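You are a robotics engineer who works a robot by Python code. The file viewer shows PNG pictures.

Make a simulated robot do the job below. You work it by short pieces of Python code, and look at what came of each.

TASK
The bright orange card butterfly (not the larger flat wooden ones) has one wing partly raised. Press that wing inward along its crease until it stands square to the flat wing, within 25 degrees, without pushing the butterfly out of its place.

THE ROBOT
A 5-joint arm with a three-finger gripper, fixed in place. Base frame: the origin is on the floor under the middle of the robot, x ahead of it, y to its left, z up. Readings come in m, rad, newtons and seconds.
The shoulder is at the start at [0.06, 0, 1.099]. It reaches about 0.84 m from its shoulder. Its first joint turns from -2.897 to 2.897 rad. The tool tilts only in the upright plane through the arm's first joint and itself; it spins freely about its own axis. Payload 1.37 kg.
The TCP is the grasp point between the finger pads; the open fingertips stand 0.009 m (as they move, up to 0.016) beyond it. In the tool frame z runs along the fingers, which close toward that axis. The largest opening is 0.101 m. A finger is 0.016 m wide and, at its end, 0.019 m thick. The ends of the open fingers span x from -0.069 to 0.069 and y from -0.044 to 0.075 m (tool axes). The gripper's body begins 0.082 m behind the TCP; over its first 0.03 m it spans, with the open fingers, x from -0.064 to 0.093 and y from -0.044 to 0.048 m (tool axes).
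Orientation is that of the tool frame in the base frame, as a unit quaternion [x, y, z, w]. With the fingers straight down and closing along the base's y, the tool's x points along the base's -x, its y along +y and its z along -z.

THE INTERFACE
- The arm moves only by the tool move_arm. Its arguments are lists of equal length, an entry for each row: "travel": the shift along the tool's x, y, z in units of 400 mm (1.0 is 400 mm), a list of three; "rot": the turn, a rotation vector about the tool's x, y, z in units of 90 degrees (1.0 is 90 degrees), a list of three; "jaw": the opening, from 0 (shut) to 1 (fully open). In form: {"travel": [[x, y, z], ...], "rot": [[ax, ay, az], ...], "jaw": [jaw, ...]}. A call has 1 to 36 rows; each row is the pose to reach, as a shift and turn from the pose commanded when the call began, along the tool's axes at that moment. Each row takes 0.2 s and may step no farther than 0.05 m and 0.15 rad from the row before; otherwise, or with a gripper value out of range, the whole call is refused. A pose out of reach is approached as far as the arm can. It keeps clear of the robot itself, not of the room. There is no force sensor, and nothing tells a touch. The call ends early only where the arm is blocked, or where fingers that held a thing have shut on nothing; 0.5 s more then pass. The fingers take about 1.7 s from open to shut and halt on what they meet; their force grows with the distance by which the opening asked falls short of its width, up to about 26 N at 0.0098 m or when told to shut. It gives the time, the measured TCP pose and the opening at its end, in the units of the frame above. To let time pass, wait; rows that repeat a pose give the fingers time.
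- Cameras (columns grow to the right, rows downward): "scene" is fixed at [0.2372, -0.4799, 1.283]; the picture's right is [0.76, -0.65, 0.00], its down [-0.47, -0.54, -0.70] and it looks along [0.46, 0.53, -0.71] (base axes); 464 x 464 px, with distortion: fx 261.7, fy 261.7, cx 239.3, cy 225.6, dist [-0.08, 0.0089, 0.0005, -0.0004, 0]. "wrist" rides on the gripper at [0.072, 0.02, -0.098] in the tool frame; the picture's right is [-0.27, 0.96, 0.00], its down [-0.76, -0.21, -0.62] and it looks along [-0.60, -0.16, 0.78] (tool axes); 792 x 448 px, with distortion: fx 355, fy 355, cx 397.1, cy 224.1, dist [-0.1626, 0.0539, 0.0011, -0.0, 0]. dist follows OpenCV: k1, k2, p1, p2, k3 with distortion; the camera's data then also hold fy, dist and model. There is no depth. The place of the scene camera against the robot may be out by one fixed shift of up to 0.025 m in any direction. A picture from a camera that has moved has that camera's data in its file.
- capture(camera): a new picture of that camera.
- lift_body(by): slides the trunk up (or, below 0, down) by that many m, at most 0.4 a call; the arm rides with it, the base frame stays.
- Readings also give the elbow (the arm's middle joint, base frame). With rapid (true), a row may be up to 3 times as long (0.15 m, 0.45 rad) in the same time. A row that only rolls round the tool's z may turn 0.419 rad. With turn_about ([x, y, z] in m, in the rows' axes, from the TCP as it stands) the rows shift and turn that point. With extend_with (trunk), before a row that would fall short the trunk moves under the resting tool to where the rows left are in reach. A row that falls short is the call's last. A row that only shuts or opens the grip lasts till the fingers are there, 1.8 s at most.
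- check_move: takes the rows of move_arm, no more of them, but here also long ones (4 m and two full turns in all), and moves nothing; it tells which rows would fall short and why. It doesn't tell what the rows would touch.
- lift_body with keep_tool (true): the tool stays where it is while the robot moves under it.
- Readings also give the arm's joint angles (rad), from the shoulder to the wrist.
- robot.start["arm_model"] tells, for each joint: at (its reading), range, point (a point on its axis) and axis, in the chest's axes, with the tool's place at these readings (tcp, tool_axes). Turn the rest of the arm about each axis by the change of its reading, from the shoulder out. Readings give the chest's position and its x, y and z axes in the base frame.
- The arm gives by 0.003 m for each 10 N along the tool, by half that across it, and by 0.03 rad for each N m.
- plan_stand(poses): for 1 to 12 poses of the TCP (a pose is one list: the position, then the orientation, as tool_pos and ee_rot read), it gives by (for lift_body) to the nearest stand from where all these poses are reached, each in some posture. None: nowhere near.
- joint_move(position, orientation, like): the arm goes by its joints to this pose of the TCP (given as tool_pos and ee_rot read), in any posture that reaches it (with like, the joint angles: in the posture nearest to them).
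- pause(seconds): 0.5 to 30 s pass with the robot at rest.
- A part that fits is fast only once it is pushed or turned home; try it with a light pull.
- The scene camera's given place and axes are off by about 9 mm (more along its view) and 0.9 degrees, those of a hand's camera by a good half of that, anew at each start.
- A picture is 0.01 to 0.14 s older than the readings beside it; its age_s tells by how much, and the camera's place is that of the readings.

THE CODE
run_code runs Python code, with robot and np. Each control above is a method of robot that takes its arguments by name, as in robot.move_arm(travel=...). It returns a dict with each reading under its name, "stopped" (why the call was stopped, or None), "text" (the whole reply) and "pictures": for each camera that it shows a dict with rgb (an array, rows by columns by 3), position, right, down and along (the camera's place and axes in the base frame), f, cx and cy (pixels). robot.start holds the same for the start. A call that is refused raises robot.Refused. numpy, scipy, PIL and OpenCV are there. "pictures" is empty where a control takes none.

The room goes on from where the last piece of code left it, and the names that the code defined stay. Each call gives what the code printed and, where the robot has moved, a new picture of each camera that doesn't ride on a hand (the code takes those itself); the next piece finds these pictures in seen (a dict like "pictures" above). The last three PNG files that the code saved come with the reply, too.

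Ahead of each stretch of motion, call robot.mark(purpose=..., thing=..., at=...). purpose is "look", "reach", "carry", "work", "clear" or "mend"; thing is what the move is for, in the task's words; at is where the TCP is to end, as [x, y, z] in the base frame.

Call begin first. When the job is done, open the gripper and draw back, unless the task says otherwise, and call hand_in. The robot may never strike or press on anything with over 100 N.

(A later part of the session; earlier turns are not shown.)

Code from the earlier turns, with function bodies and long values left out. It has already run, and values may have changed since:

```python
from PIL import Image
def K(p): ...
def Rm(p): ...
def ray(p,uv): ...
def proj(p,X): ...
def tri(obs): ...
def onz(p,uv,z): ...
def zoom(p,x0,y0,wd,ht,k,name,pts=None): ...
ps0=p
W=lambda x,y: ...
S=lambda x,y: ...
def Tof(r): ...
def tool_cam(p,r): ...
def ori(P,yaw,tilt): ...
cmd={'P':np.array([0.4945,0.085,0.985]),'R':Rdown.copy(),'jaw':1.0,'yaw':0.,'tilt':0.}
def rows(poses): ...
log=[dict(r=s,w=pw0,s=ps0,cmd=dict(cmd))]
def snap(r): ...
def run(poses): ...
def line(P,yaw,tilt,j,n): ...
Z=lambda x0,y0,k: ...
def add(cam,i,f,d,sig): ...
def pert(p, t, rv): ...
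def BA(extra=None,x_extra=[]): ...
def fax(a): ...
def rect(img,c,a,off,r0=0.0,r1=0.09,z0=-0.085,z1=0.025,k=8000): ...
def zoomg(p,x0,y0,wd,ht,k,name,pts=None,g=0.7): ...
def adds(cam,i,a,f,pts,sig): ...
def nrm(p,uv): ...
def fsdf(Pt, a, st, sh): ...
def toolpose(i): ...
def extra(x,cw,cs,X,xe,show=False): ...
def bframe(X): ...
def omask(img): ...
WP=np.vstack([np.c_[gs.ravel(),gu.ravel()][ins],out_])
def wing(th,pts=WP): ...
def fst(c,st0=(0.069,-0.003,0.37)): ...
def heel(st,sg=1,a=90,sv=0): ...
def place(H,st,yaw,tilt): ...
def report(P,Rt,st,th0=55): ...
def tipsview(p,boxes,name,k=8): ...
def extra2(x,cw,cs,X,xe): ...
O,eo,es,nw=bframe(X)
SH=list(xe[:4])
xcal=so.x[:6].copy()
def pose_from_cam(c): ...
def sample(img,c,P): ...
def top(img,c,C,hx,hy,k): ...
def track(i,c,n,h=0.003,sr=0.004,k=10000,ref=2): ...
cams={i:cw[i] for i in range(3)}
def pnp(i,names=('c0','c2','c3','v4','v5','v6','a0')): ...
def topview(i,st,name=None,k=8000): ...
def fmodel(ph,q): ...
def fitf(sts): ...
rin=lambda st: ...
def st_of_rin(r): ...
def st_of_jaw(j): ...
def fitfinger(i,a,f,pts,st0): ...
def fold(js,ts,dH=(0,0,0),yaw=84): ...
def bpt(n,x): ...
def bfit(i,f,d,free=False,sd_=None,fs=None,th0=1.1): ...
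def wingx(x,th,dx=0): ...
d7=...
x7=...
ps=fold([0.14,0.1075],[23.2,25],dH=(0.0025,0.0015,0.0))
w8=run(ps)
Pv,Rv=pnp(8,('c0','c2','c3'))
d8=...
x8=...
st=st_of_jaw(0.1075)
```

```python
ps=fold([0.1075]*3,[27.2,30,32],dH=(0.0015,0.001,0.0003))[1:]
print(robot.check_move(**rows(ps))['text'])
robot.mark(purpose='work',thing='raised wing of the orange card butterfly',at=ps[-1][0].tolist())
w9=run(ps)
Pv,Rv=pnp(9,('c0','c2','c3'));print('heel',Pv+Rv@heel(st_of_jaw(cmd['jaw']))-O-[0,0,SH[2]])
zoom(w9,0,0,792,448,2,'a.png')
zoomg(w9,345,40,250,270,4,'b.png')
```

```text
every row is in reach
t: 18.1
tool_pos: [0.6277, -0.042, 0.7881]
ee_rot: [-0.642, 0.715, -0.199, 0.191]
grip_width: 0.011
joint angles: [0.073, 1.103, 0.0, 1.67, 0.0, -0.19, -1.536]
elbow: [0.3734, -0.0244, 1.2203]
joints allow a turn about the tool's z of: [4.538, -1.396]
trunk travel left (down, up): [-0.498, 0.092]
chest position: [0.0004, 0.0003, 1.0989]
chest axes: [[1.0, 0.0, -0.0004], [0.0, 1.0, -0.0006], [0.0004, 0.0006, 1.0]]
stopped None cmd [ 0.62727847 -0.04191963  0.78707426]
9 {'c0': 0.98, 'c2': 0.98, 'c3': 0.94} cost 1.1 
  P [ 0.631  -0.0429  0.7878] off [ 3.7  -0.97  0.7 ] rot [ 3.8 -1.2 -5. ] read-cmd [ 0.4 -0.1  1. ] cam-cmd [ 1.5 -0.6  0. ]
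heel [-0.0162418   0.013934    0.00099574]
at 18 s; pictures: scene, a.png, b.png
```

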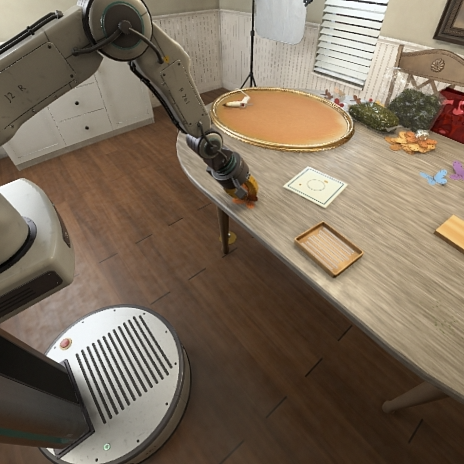

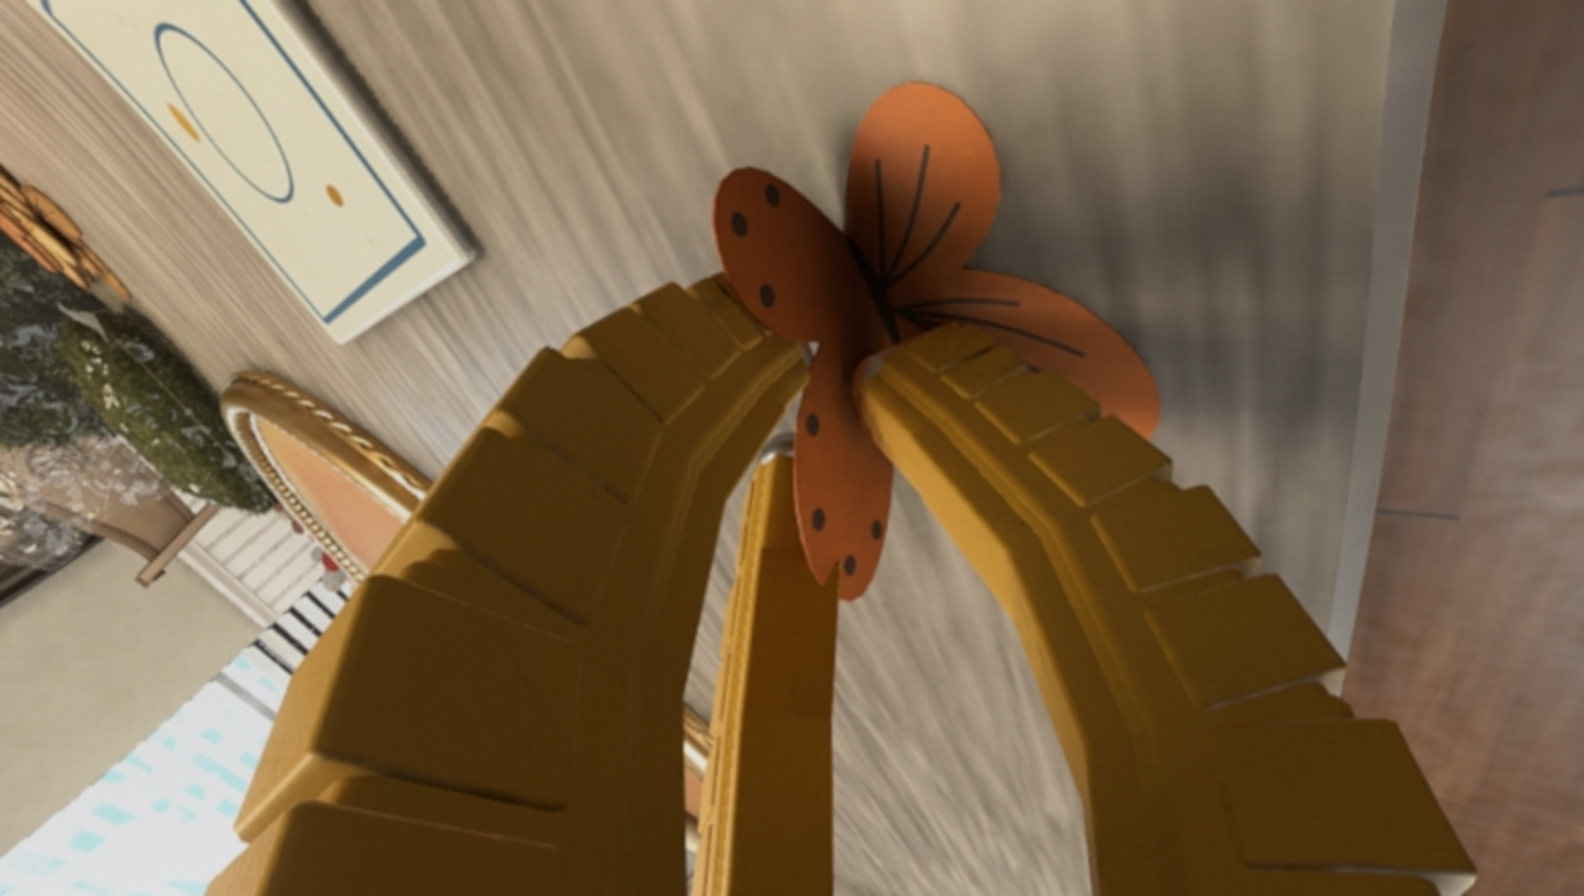

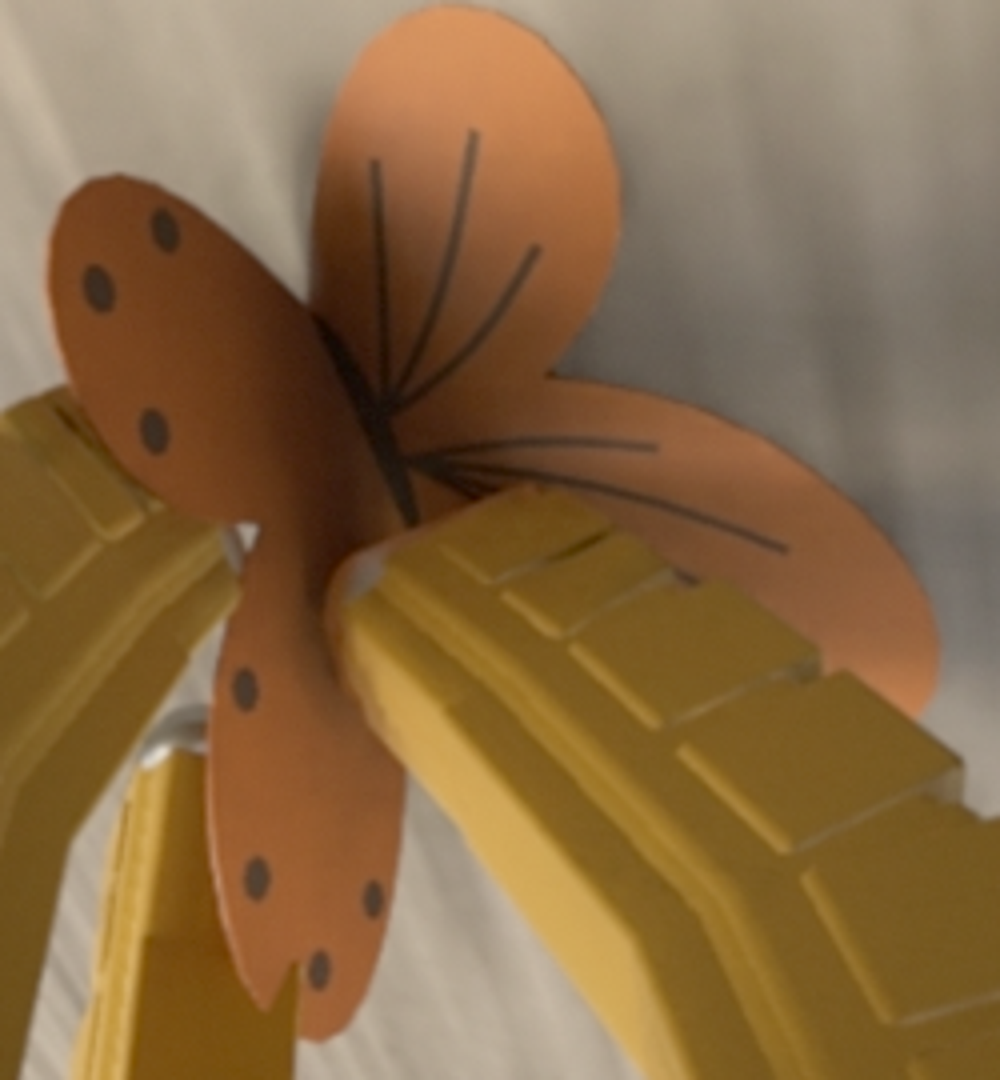

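```python
d9=dict(s0=(373,899),s1=(319,970),s2=(257,878),s3=(245,690),s4=(154,431),s5=(99,289),s6=(165,230),v2=(790,551),v3=(658,447),v4=(538,246),v5=(475,130),v6=(375,159),nf=(545,375),nr=(259,523))
for fr in(True,False): x9=bfit(9,Z(345,40,4),d9,fr)
jref=[0.1075,0.0052,0.0545]
Hc=cmd['P']+cmd['R']@heel(st_of_jaw(cmd['jaw']));offv=Pv-cmd['P']
plan=[(0.1075,32,0,0),(0.16,32,-2,0.8),(0.23,31,-5,2.5),(0.32,28.5,-8,6),(0.42,25,-11,12),(0.52,21,-14,22),(0.6,17,-16,36),(0.66,14,-17,50),(0.7,12,-18,60)]
ps=[]
for k,(j,t,dx,dz) in enumerate(plan):
    st=st_of_jaw(j);P,Rt=place(Hc+np.array([dx,0,dz])/1000,st,84,t);ps.append((P,84,t,plan[min(k+1,len(plan)-1)][0]))
    o=[]
    for jj in(j,plan[max(k-1,0)][0]):
        o.append([[round(fsdf((wingx(x9,th)-P-offv)@Rt,a,st_of_jaw(jj),SH).min()*1000) for a in(90,-30,210)] for th in(95,75)])
    print(P.round(4),j,o,'heel if jaw early %.1f'%((P+Rt@heel(st_of_jaw(ps[-1][3]))-Hc)[2]*1000))
print(robot.check_move(**rows(ps))['text'])
```

```text
shift mm [-1.7 -0.5 -0.1] rot deg [0.4 0.1 4.6] wing 94.6 cost 6.7
shift mm [-1.7 -0.6 -0. ] rot deg [0.2 0.1 4.4] wing 94.6 cost 7.5
[ 0.6273 -0.0419  0.7871] 0.1075 [[[-1, 0, -2], [5, -6, -8]], [[-1, 0, -2], [5, -6, -8]]] heel if jaw early -1.8
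[ 0.6277 -0.0422  0.7897] 0.16 [[[1, 2, 1], [7, -5, -8]], [[-1, 1, -1], [5, -5, -8]]] heel if jaw early -1.4
[ 0.6282 -0.0426  0.7932] 0.23 [[[3, 5, 5], [9, -3, -7]], [[0, 4, 3], [7, -3, -8]]] heel if jaw early -0.0
[ 0.6305 -0.0431  0.798 ] 0.32 [[[5, 9, 12], [12, 2, -2]], [[1, 9, 9], [9, 1, -4]]] heel if jaw early 3.7
[ 0.6338 -0.0437  0.8042] 0.42 [[[6, 16, 20], [14, 9, 7]], [[2, 15, 18], [11, 8, 3]]] heel if jaw early 10.4
[ 0.6375 -0.0444  0.813 ] 0.52 [[[8, 26, 30], [19, 19, 17]], [[3, 24, 27], [15, 18, 13]]] heel if jaw early 21.3
[ 0.641  -0.0449  0.8246] 0.6 [[[8, 38, 40], [23, 33, 28]], [[5, 36, 38], [20, 31, 25]]] heel if jaw early 35.8
[ 0.6441 -0.0453  0.8361] 0.66 [[[15, 50, 50], [28, 45, 39]], [[14, 48, 48], [26, 44, 37]]] heel if jaw early 50.0
[ 0.6458 -0.0456  0.8442] 0.7 [[[23, 58, 58], [34, 54, 47]], [[22, 57, 56], [33, 53, 46]]] heel if jaw early 60.0
every row is in reach
at 18 s; pictures: scene
```

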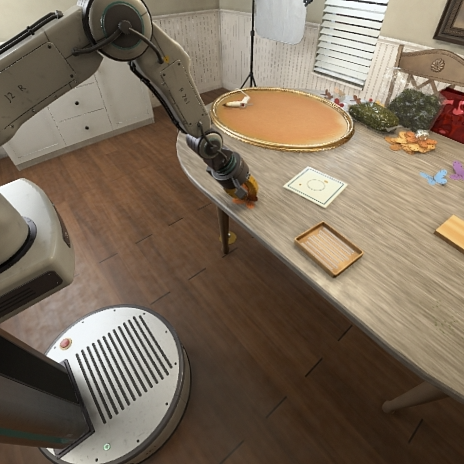

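```python
plan=[(0.1075,32,-0.2,0.2),(0.14,32,-1.5,0.6),(0.19,32,-4,1.5),(0.26,31,-7.5,3),(0.34,29.5,-11,5.5),(0.42,28,-14,8)]
ps=[]
for k,(j,t,dx,dz) in enumerate(plan):
    st=st_of_jaw(j);P,Rt=place(Hc+np.array([dx,0,dz])/1000,st,84,t);ps.append((P,84,t,plan[min(k+1,len(plan)-1)][0]))
robot.mark(purpose='clear',thing='orange card butterfly',at=ps[-1][0].tolist())
w10=run(ps)
Pv,Rv=pnp(10,('c0','c2','c3'))
zoom(w10,0,0,792,448,2,'a.png')
zoomg(w10,335,30,250,270,4,'b.png')
```

```text
t: 19.6
tool_pos: [0.6289, -0.0444, 0.8017]
ee_rot: [-0.648, 0.721, -0.178, 0.168]
grip_width: 0.0419
joint angles: [0.079, 1.07, 0.0, 1.62, 0.0, -0.04, -1.543]
elbow: [0.37, -0.0276, 1.2341]
joints allow a turn about the tool's z of: [4.538, -1.396]
trunk travel left (down, up): [-0.498, 0.092]
chest position: [0.0004, 0.0003, 1.0989]
chest axes: [[1.0, 0.0, -0.0004], [0.0, 1.0, -0.0005], [0.0004, 0.0005, 1.0]]
stopped None cmd [ 0.62961709 -0.04364479  0.80199055]
10 {'c0': 0.99, 'c2': 0.99, 'c3': 0.96} cost 1.0 
  P [ 0.6324 -0.0456  0.802 ] off [ 2.77 -2.    0.01] rot [-1.4 -6.1 -2.3] read-cmd [-0.7 -0.8 -0.3] cam-cmd [ 1.3 -1.6 -0.4]
at 20 s; pictures: scene, a.png, b.png
```

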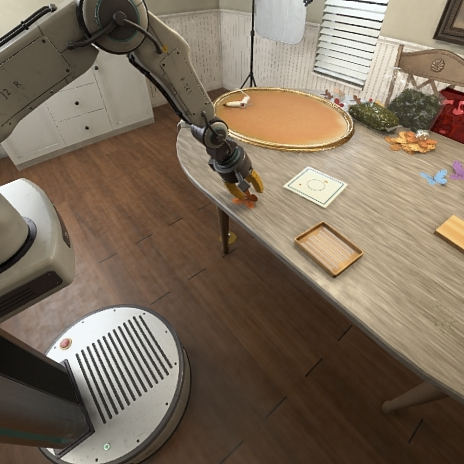

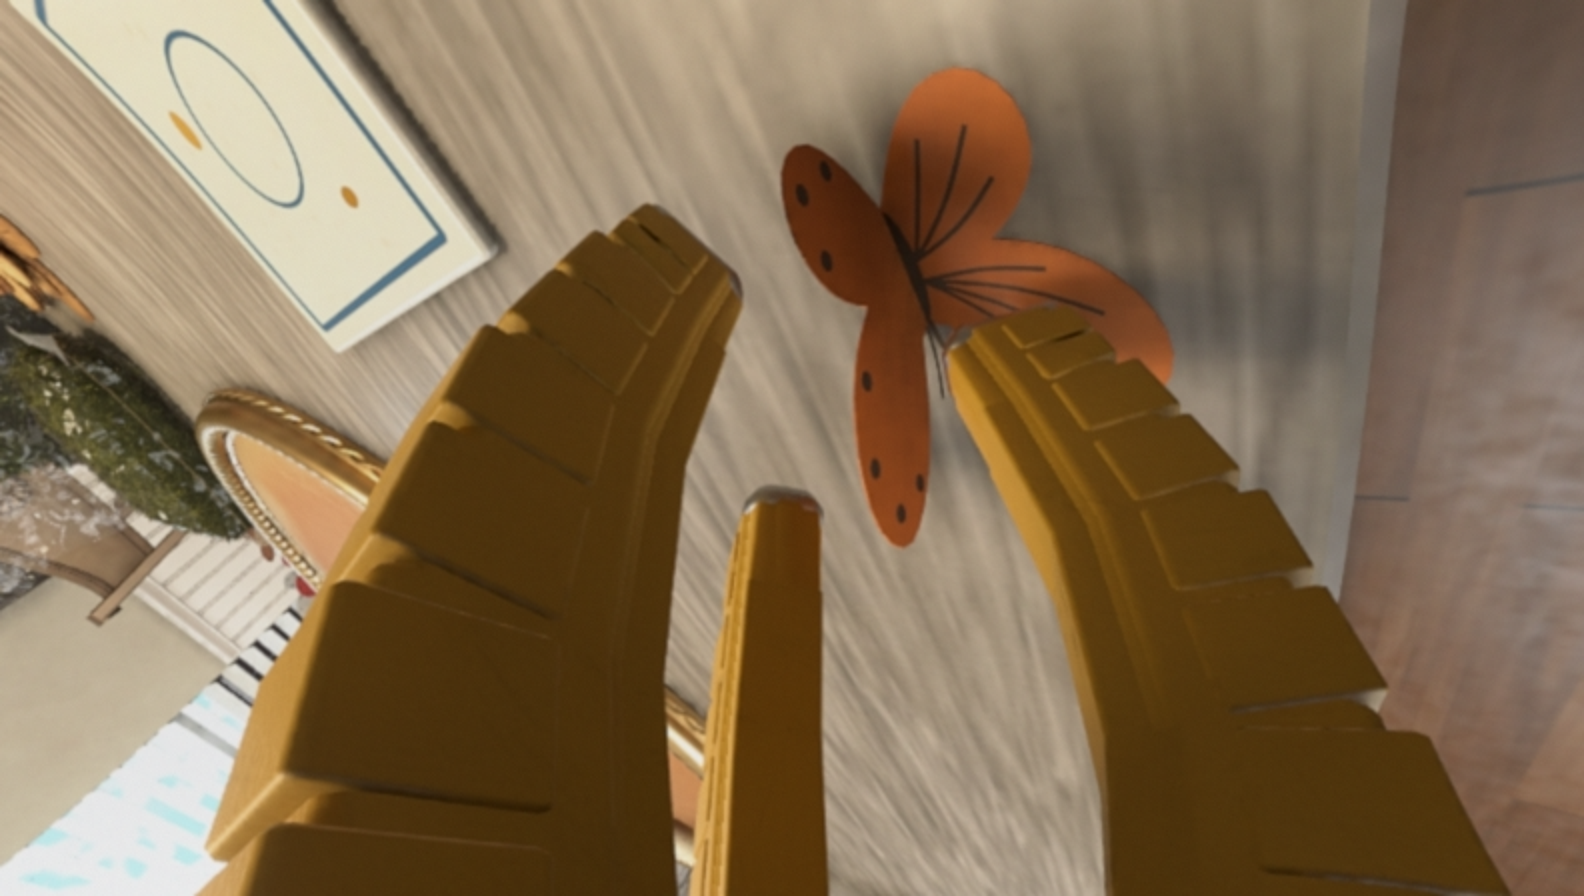

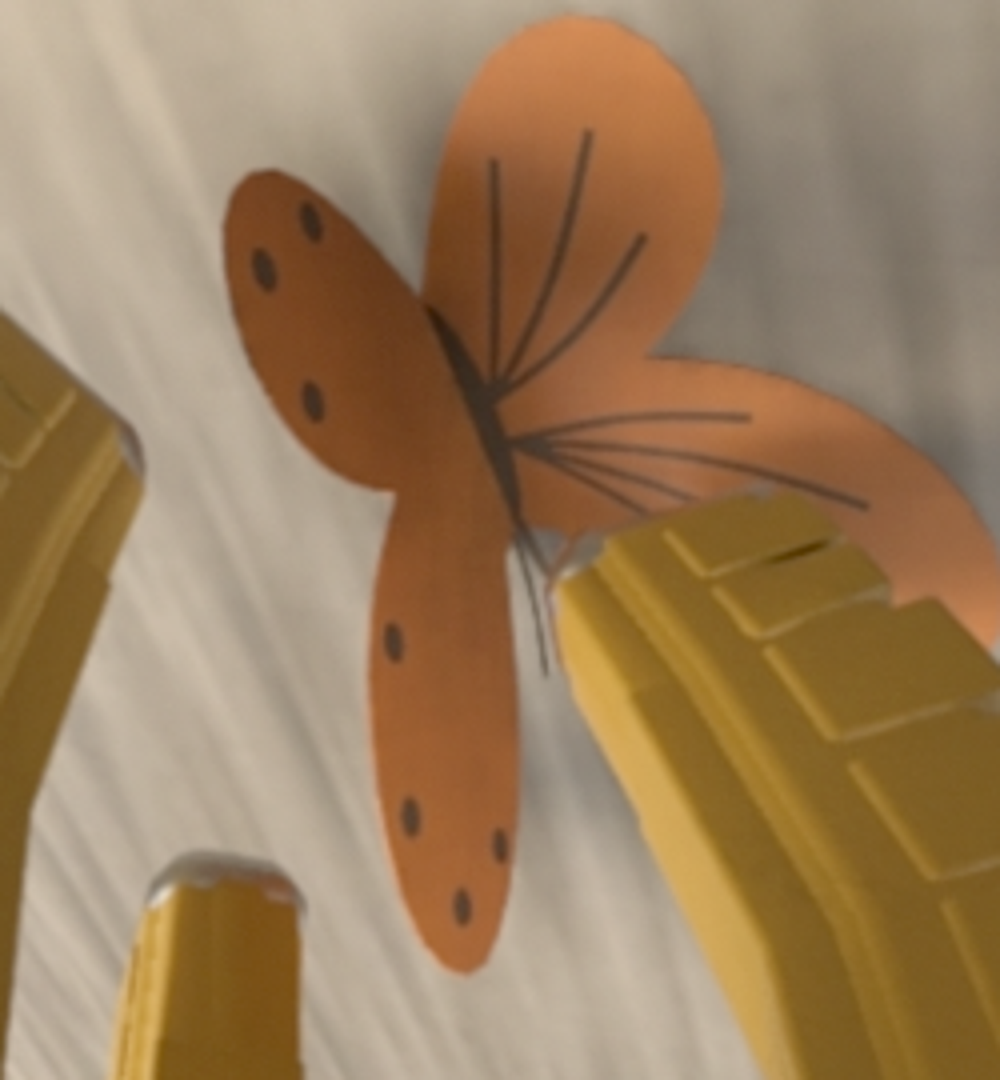

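```python
d10=dict(s0=(501,845),s1=(462,906),s2=(411,817),s3=(394,642),s4=(313,401),s5=(264,269),s6=(311,222),v2=(869,507),v3=(751,417),v4=(644,235),v5=(589,130),v6=(493,158),nf=(645,357),nr=(396,491))
for fr in(True,False): x10=bfit(10,Z(335,30,4),d10,fr,th0=1.6)
Tend=[0.625,-0.044,0.90]
ps=line(Tend,84,12,1.0,9)
pj=cmd['jaw']
for P,yw,t,j in ps:
    print(P.round(3),round(j,2),[round(fsdf((wingx(x10,np.degrees(x10[6]))-P-offv)@ori(P,yw,t),a,st_of_jaw(pj),SH).min()*1000) for a in(90,-30,210)]);pj=j
ps=[(P,yw,t,ps[min(k+1,len(ps)-1)][3]) for k,(P,yw,t,j) in enumerate(ps)]
print(robot.check_move(**rows(ps))['text'])
```

```text
shift mm [-1.8 -0.8 -0.2] rot deg [0.2 0.5 4.5] wing 95.4 cost 7.0
shift mm [-1.7 -0.9 -0.1] rot deg [0.1 0.1 4.3] wing 95.2 cost 7.9
[ 0.629 -0.044  0.805] 0.44 [10, 14, 17]
[ 0.629 -0.044  0.814] 0.49 [11, 20, 21]
[ 0.628 -0.044  0.827] 0.57 [14, 32, 28]
[ 0.628 -0.044  0.843] 0.66 [25, 48, 42]
[ 0.627 -0.044  0.859] 0.76 [41, 64, 57]
[ 0.626 -0.044  0.875] 0.85 [57, 81, 73]
[ 0.626 -0.044  0.888] 0.93 [72, 95, 87]
[ 0.625 -0.044  0.897] 0.98 [83, 106, 98]
[ 0.625 -0.044  0.9  ] 1.0 [89, 110, 102]
every row is in reach
at 20 s; pictures: scene
```

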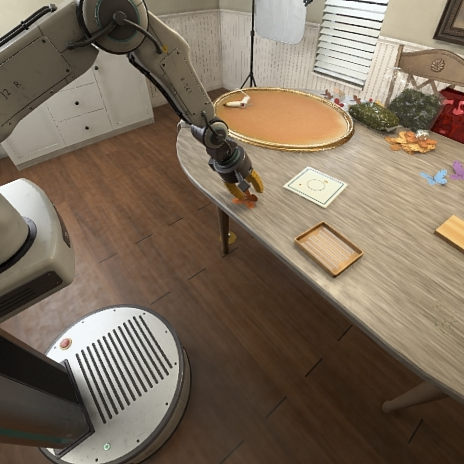

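```python
robot.mark(purpose='clear',thing='orange card butterfly',at=Tend)
w11=run(ps)
cams[11]=pert(w11,xcal[:3],xcal[3:])
zoom(w11,0,0,792,448,2,'a.png',proj(cams[11],[bpt(n,x10) for n in d10]))
a=np.hstack([ps0['rgb'][170:220,222:272],log[11]['s']['rgb'][170:220,222:272]])
Image.fromarray(a).resize((1400,700),Image.BICUBIC).save('b.png')
```

```text
t: 21.7
tool_pos: [0.625, -0.0431, 0.9002]
ee_rot: [-0.665, 0.739, -0.077, 0.072]
grip_width: 0.0972
joint angles: [0.079, 0.934, 0.0, 1.328, 0.0, 0.667, -1.545]
elbow: [0.3532, -0.0202, 1.2705]
joints allow a turn about the tool's z of: [4.538, -1.396]
trunk travel left (down, up): [-0.498, 0.092]
chest position: [0.0004, 0.0003, 1.0989]
chest axes: [[1.0, 0.0, -0.0004], [0.0, 1.0, -0.0006], [0.0004, 0.0006, 1.0]]
stopped None cmd [ 0.625 -0.044  0.9  ]
at 22 s; pictures: scene, a.png, b.png
```

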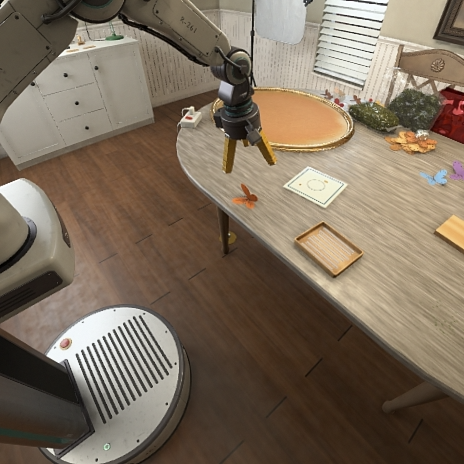

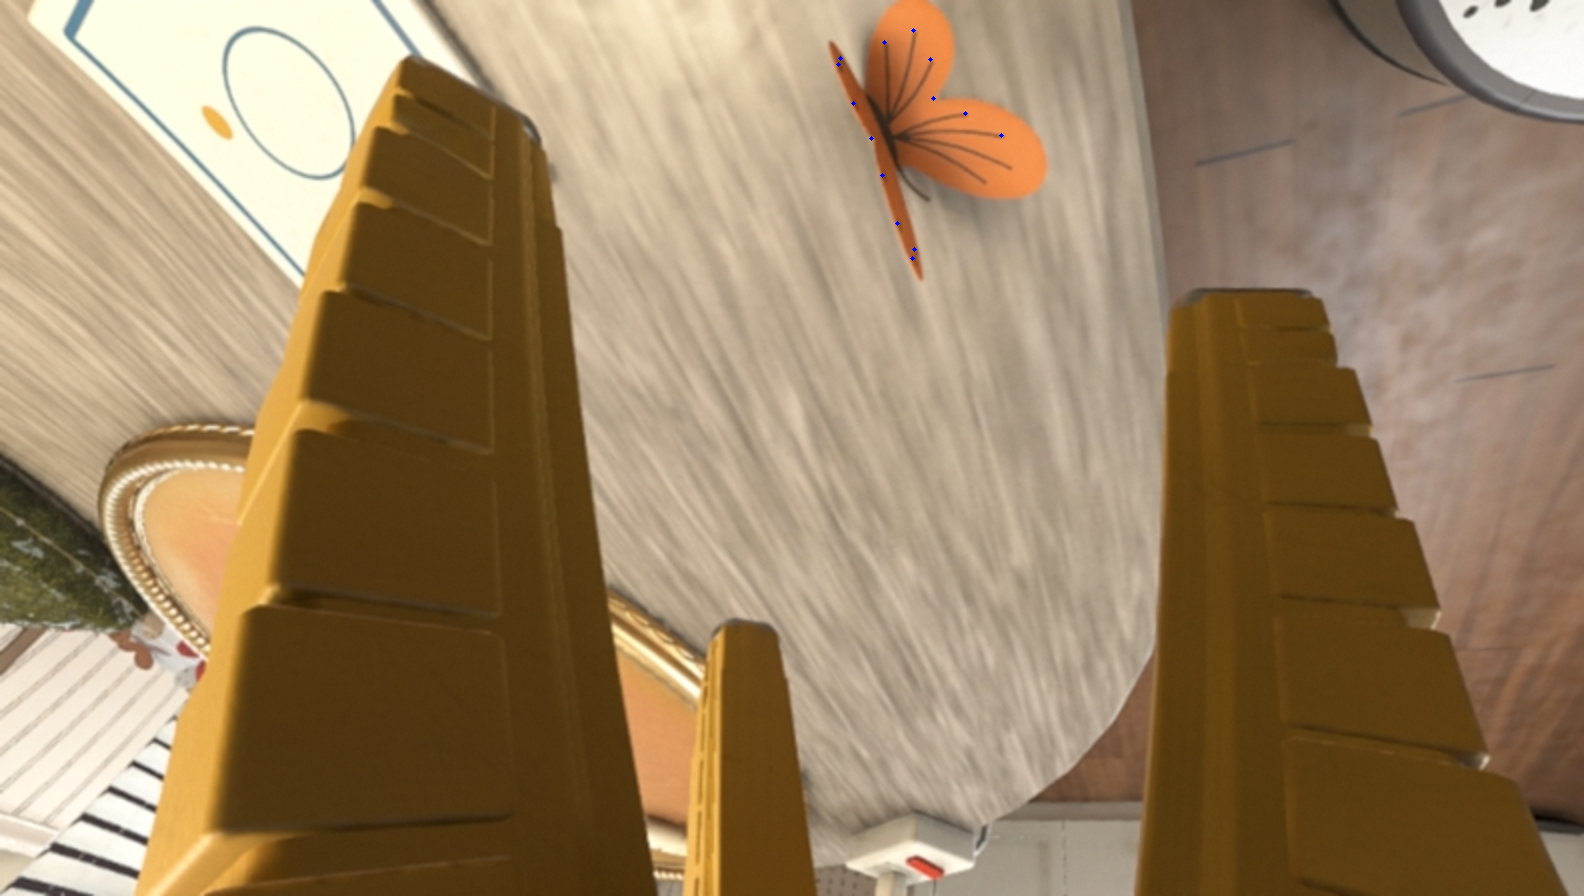

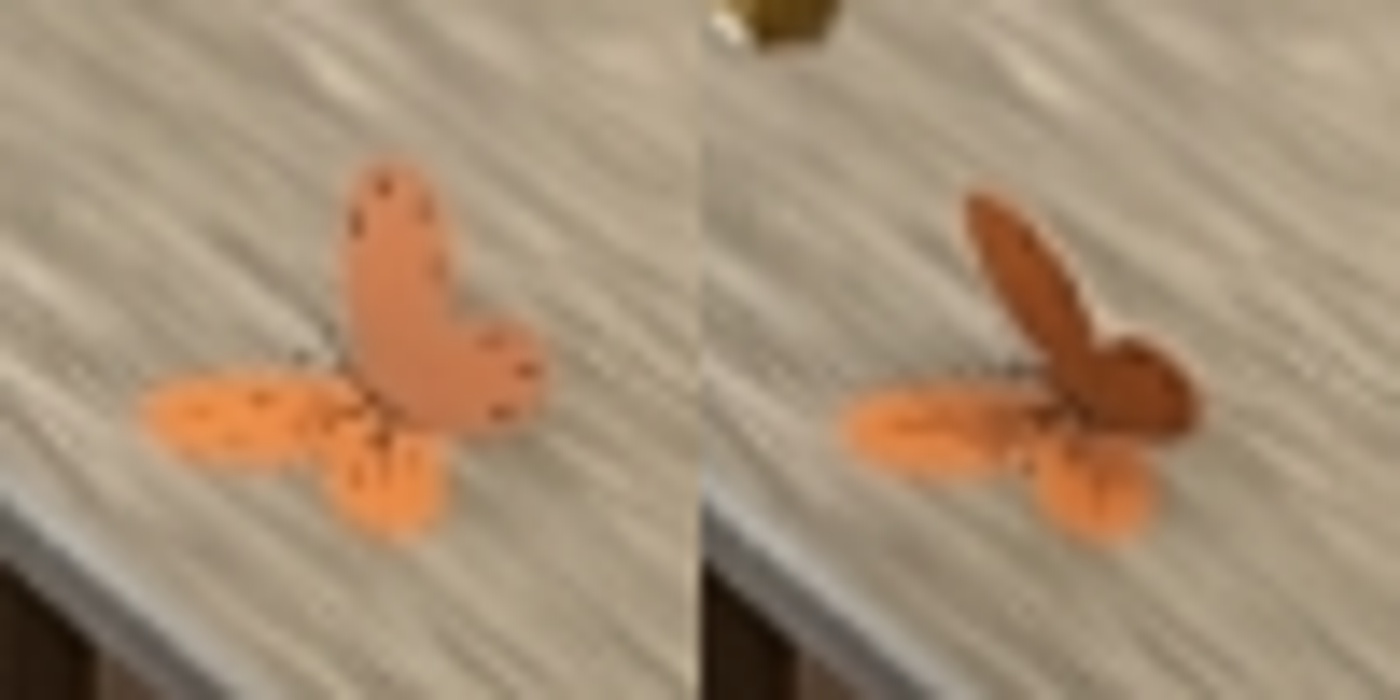

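Request:
hand_in()

```text
Handed in.
```

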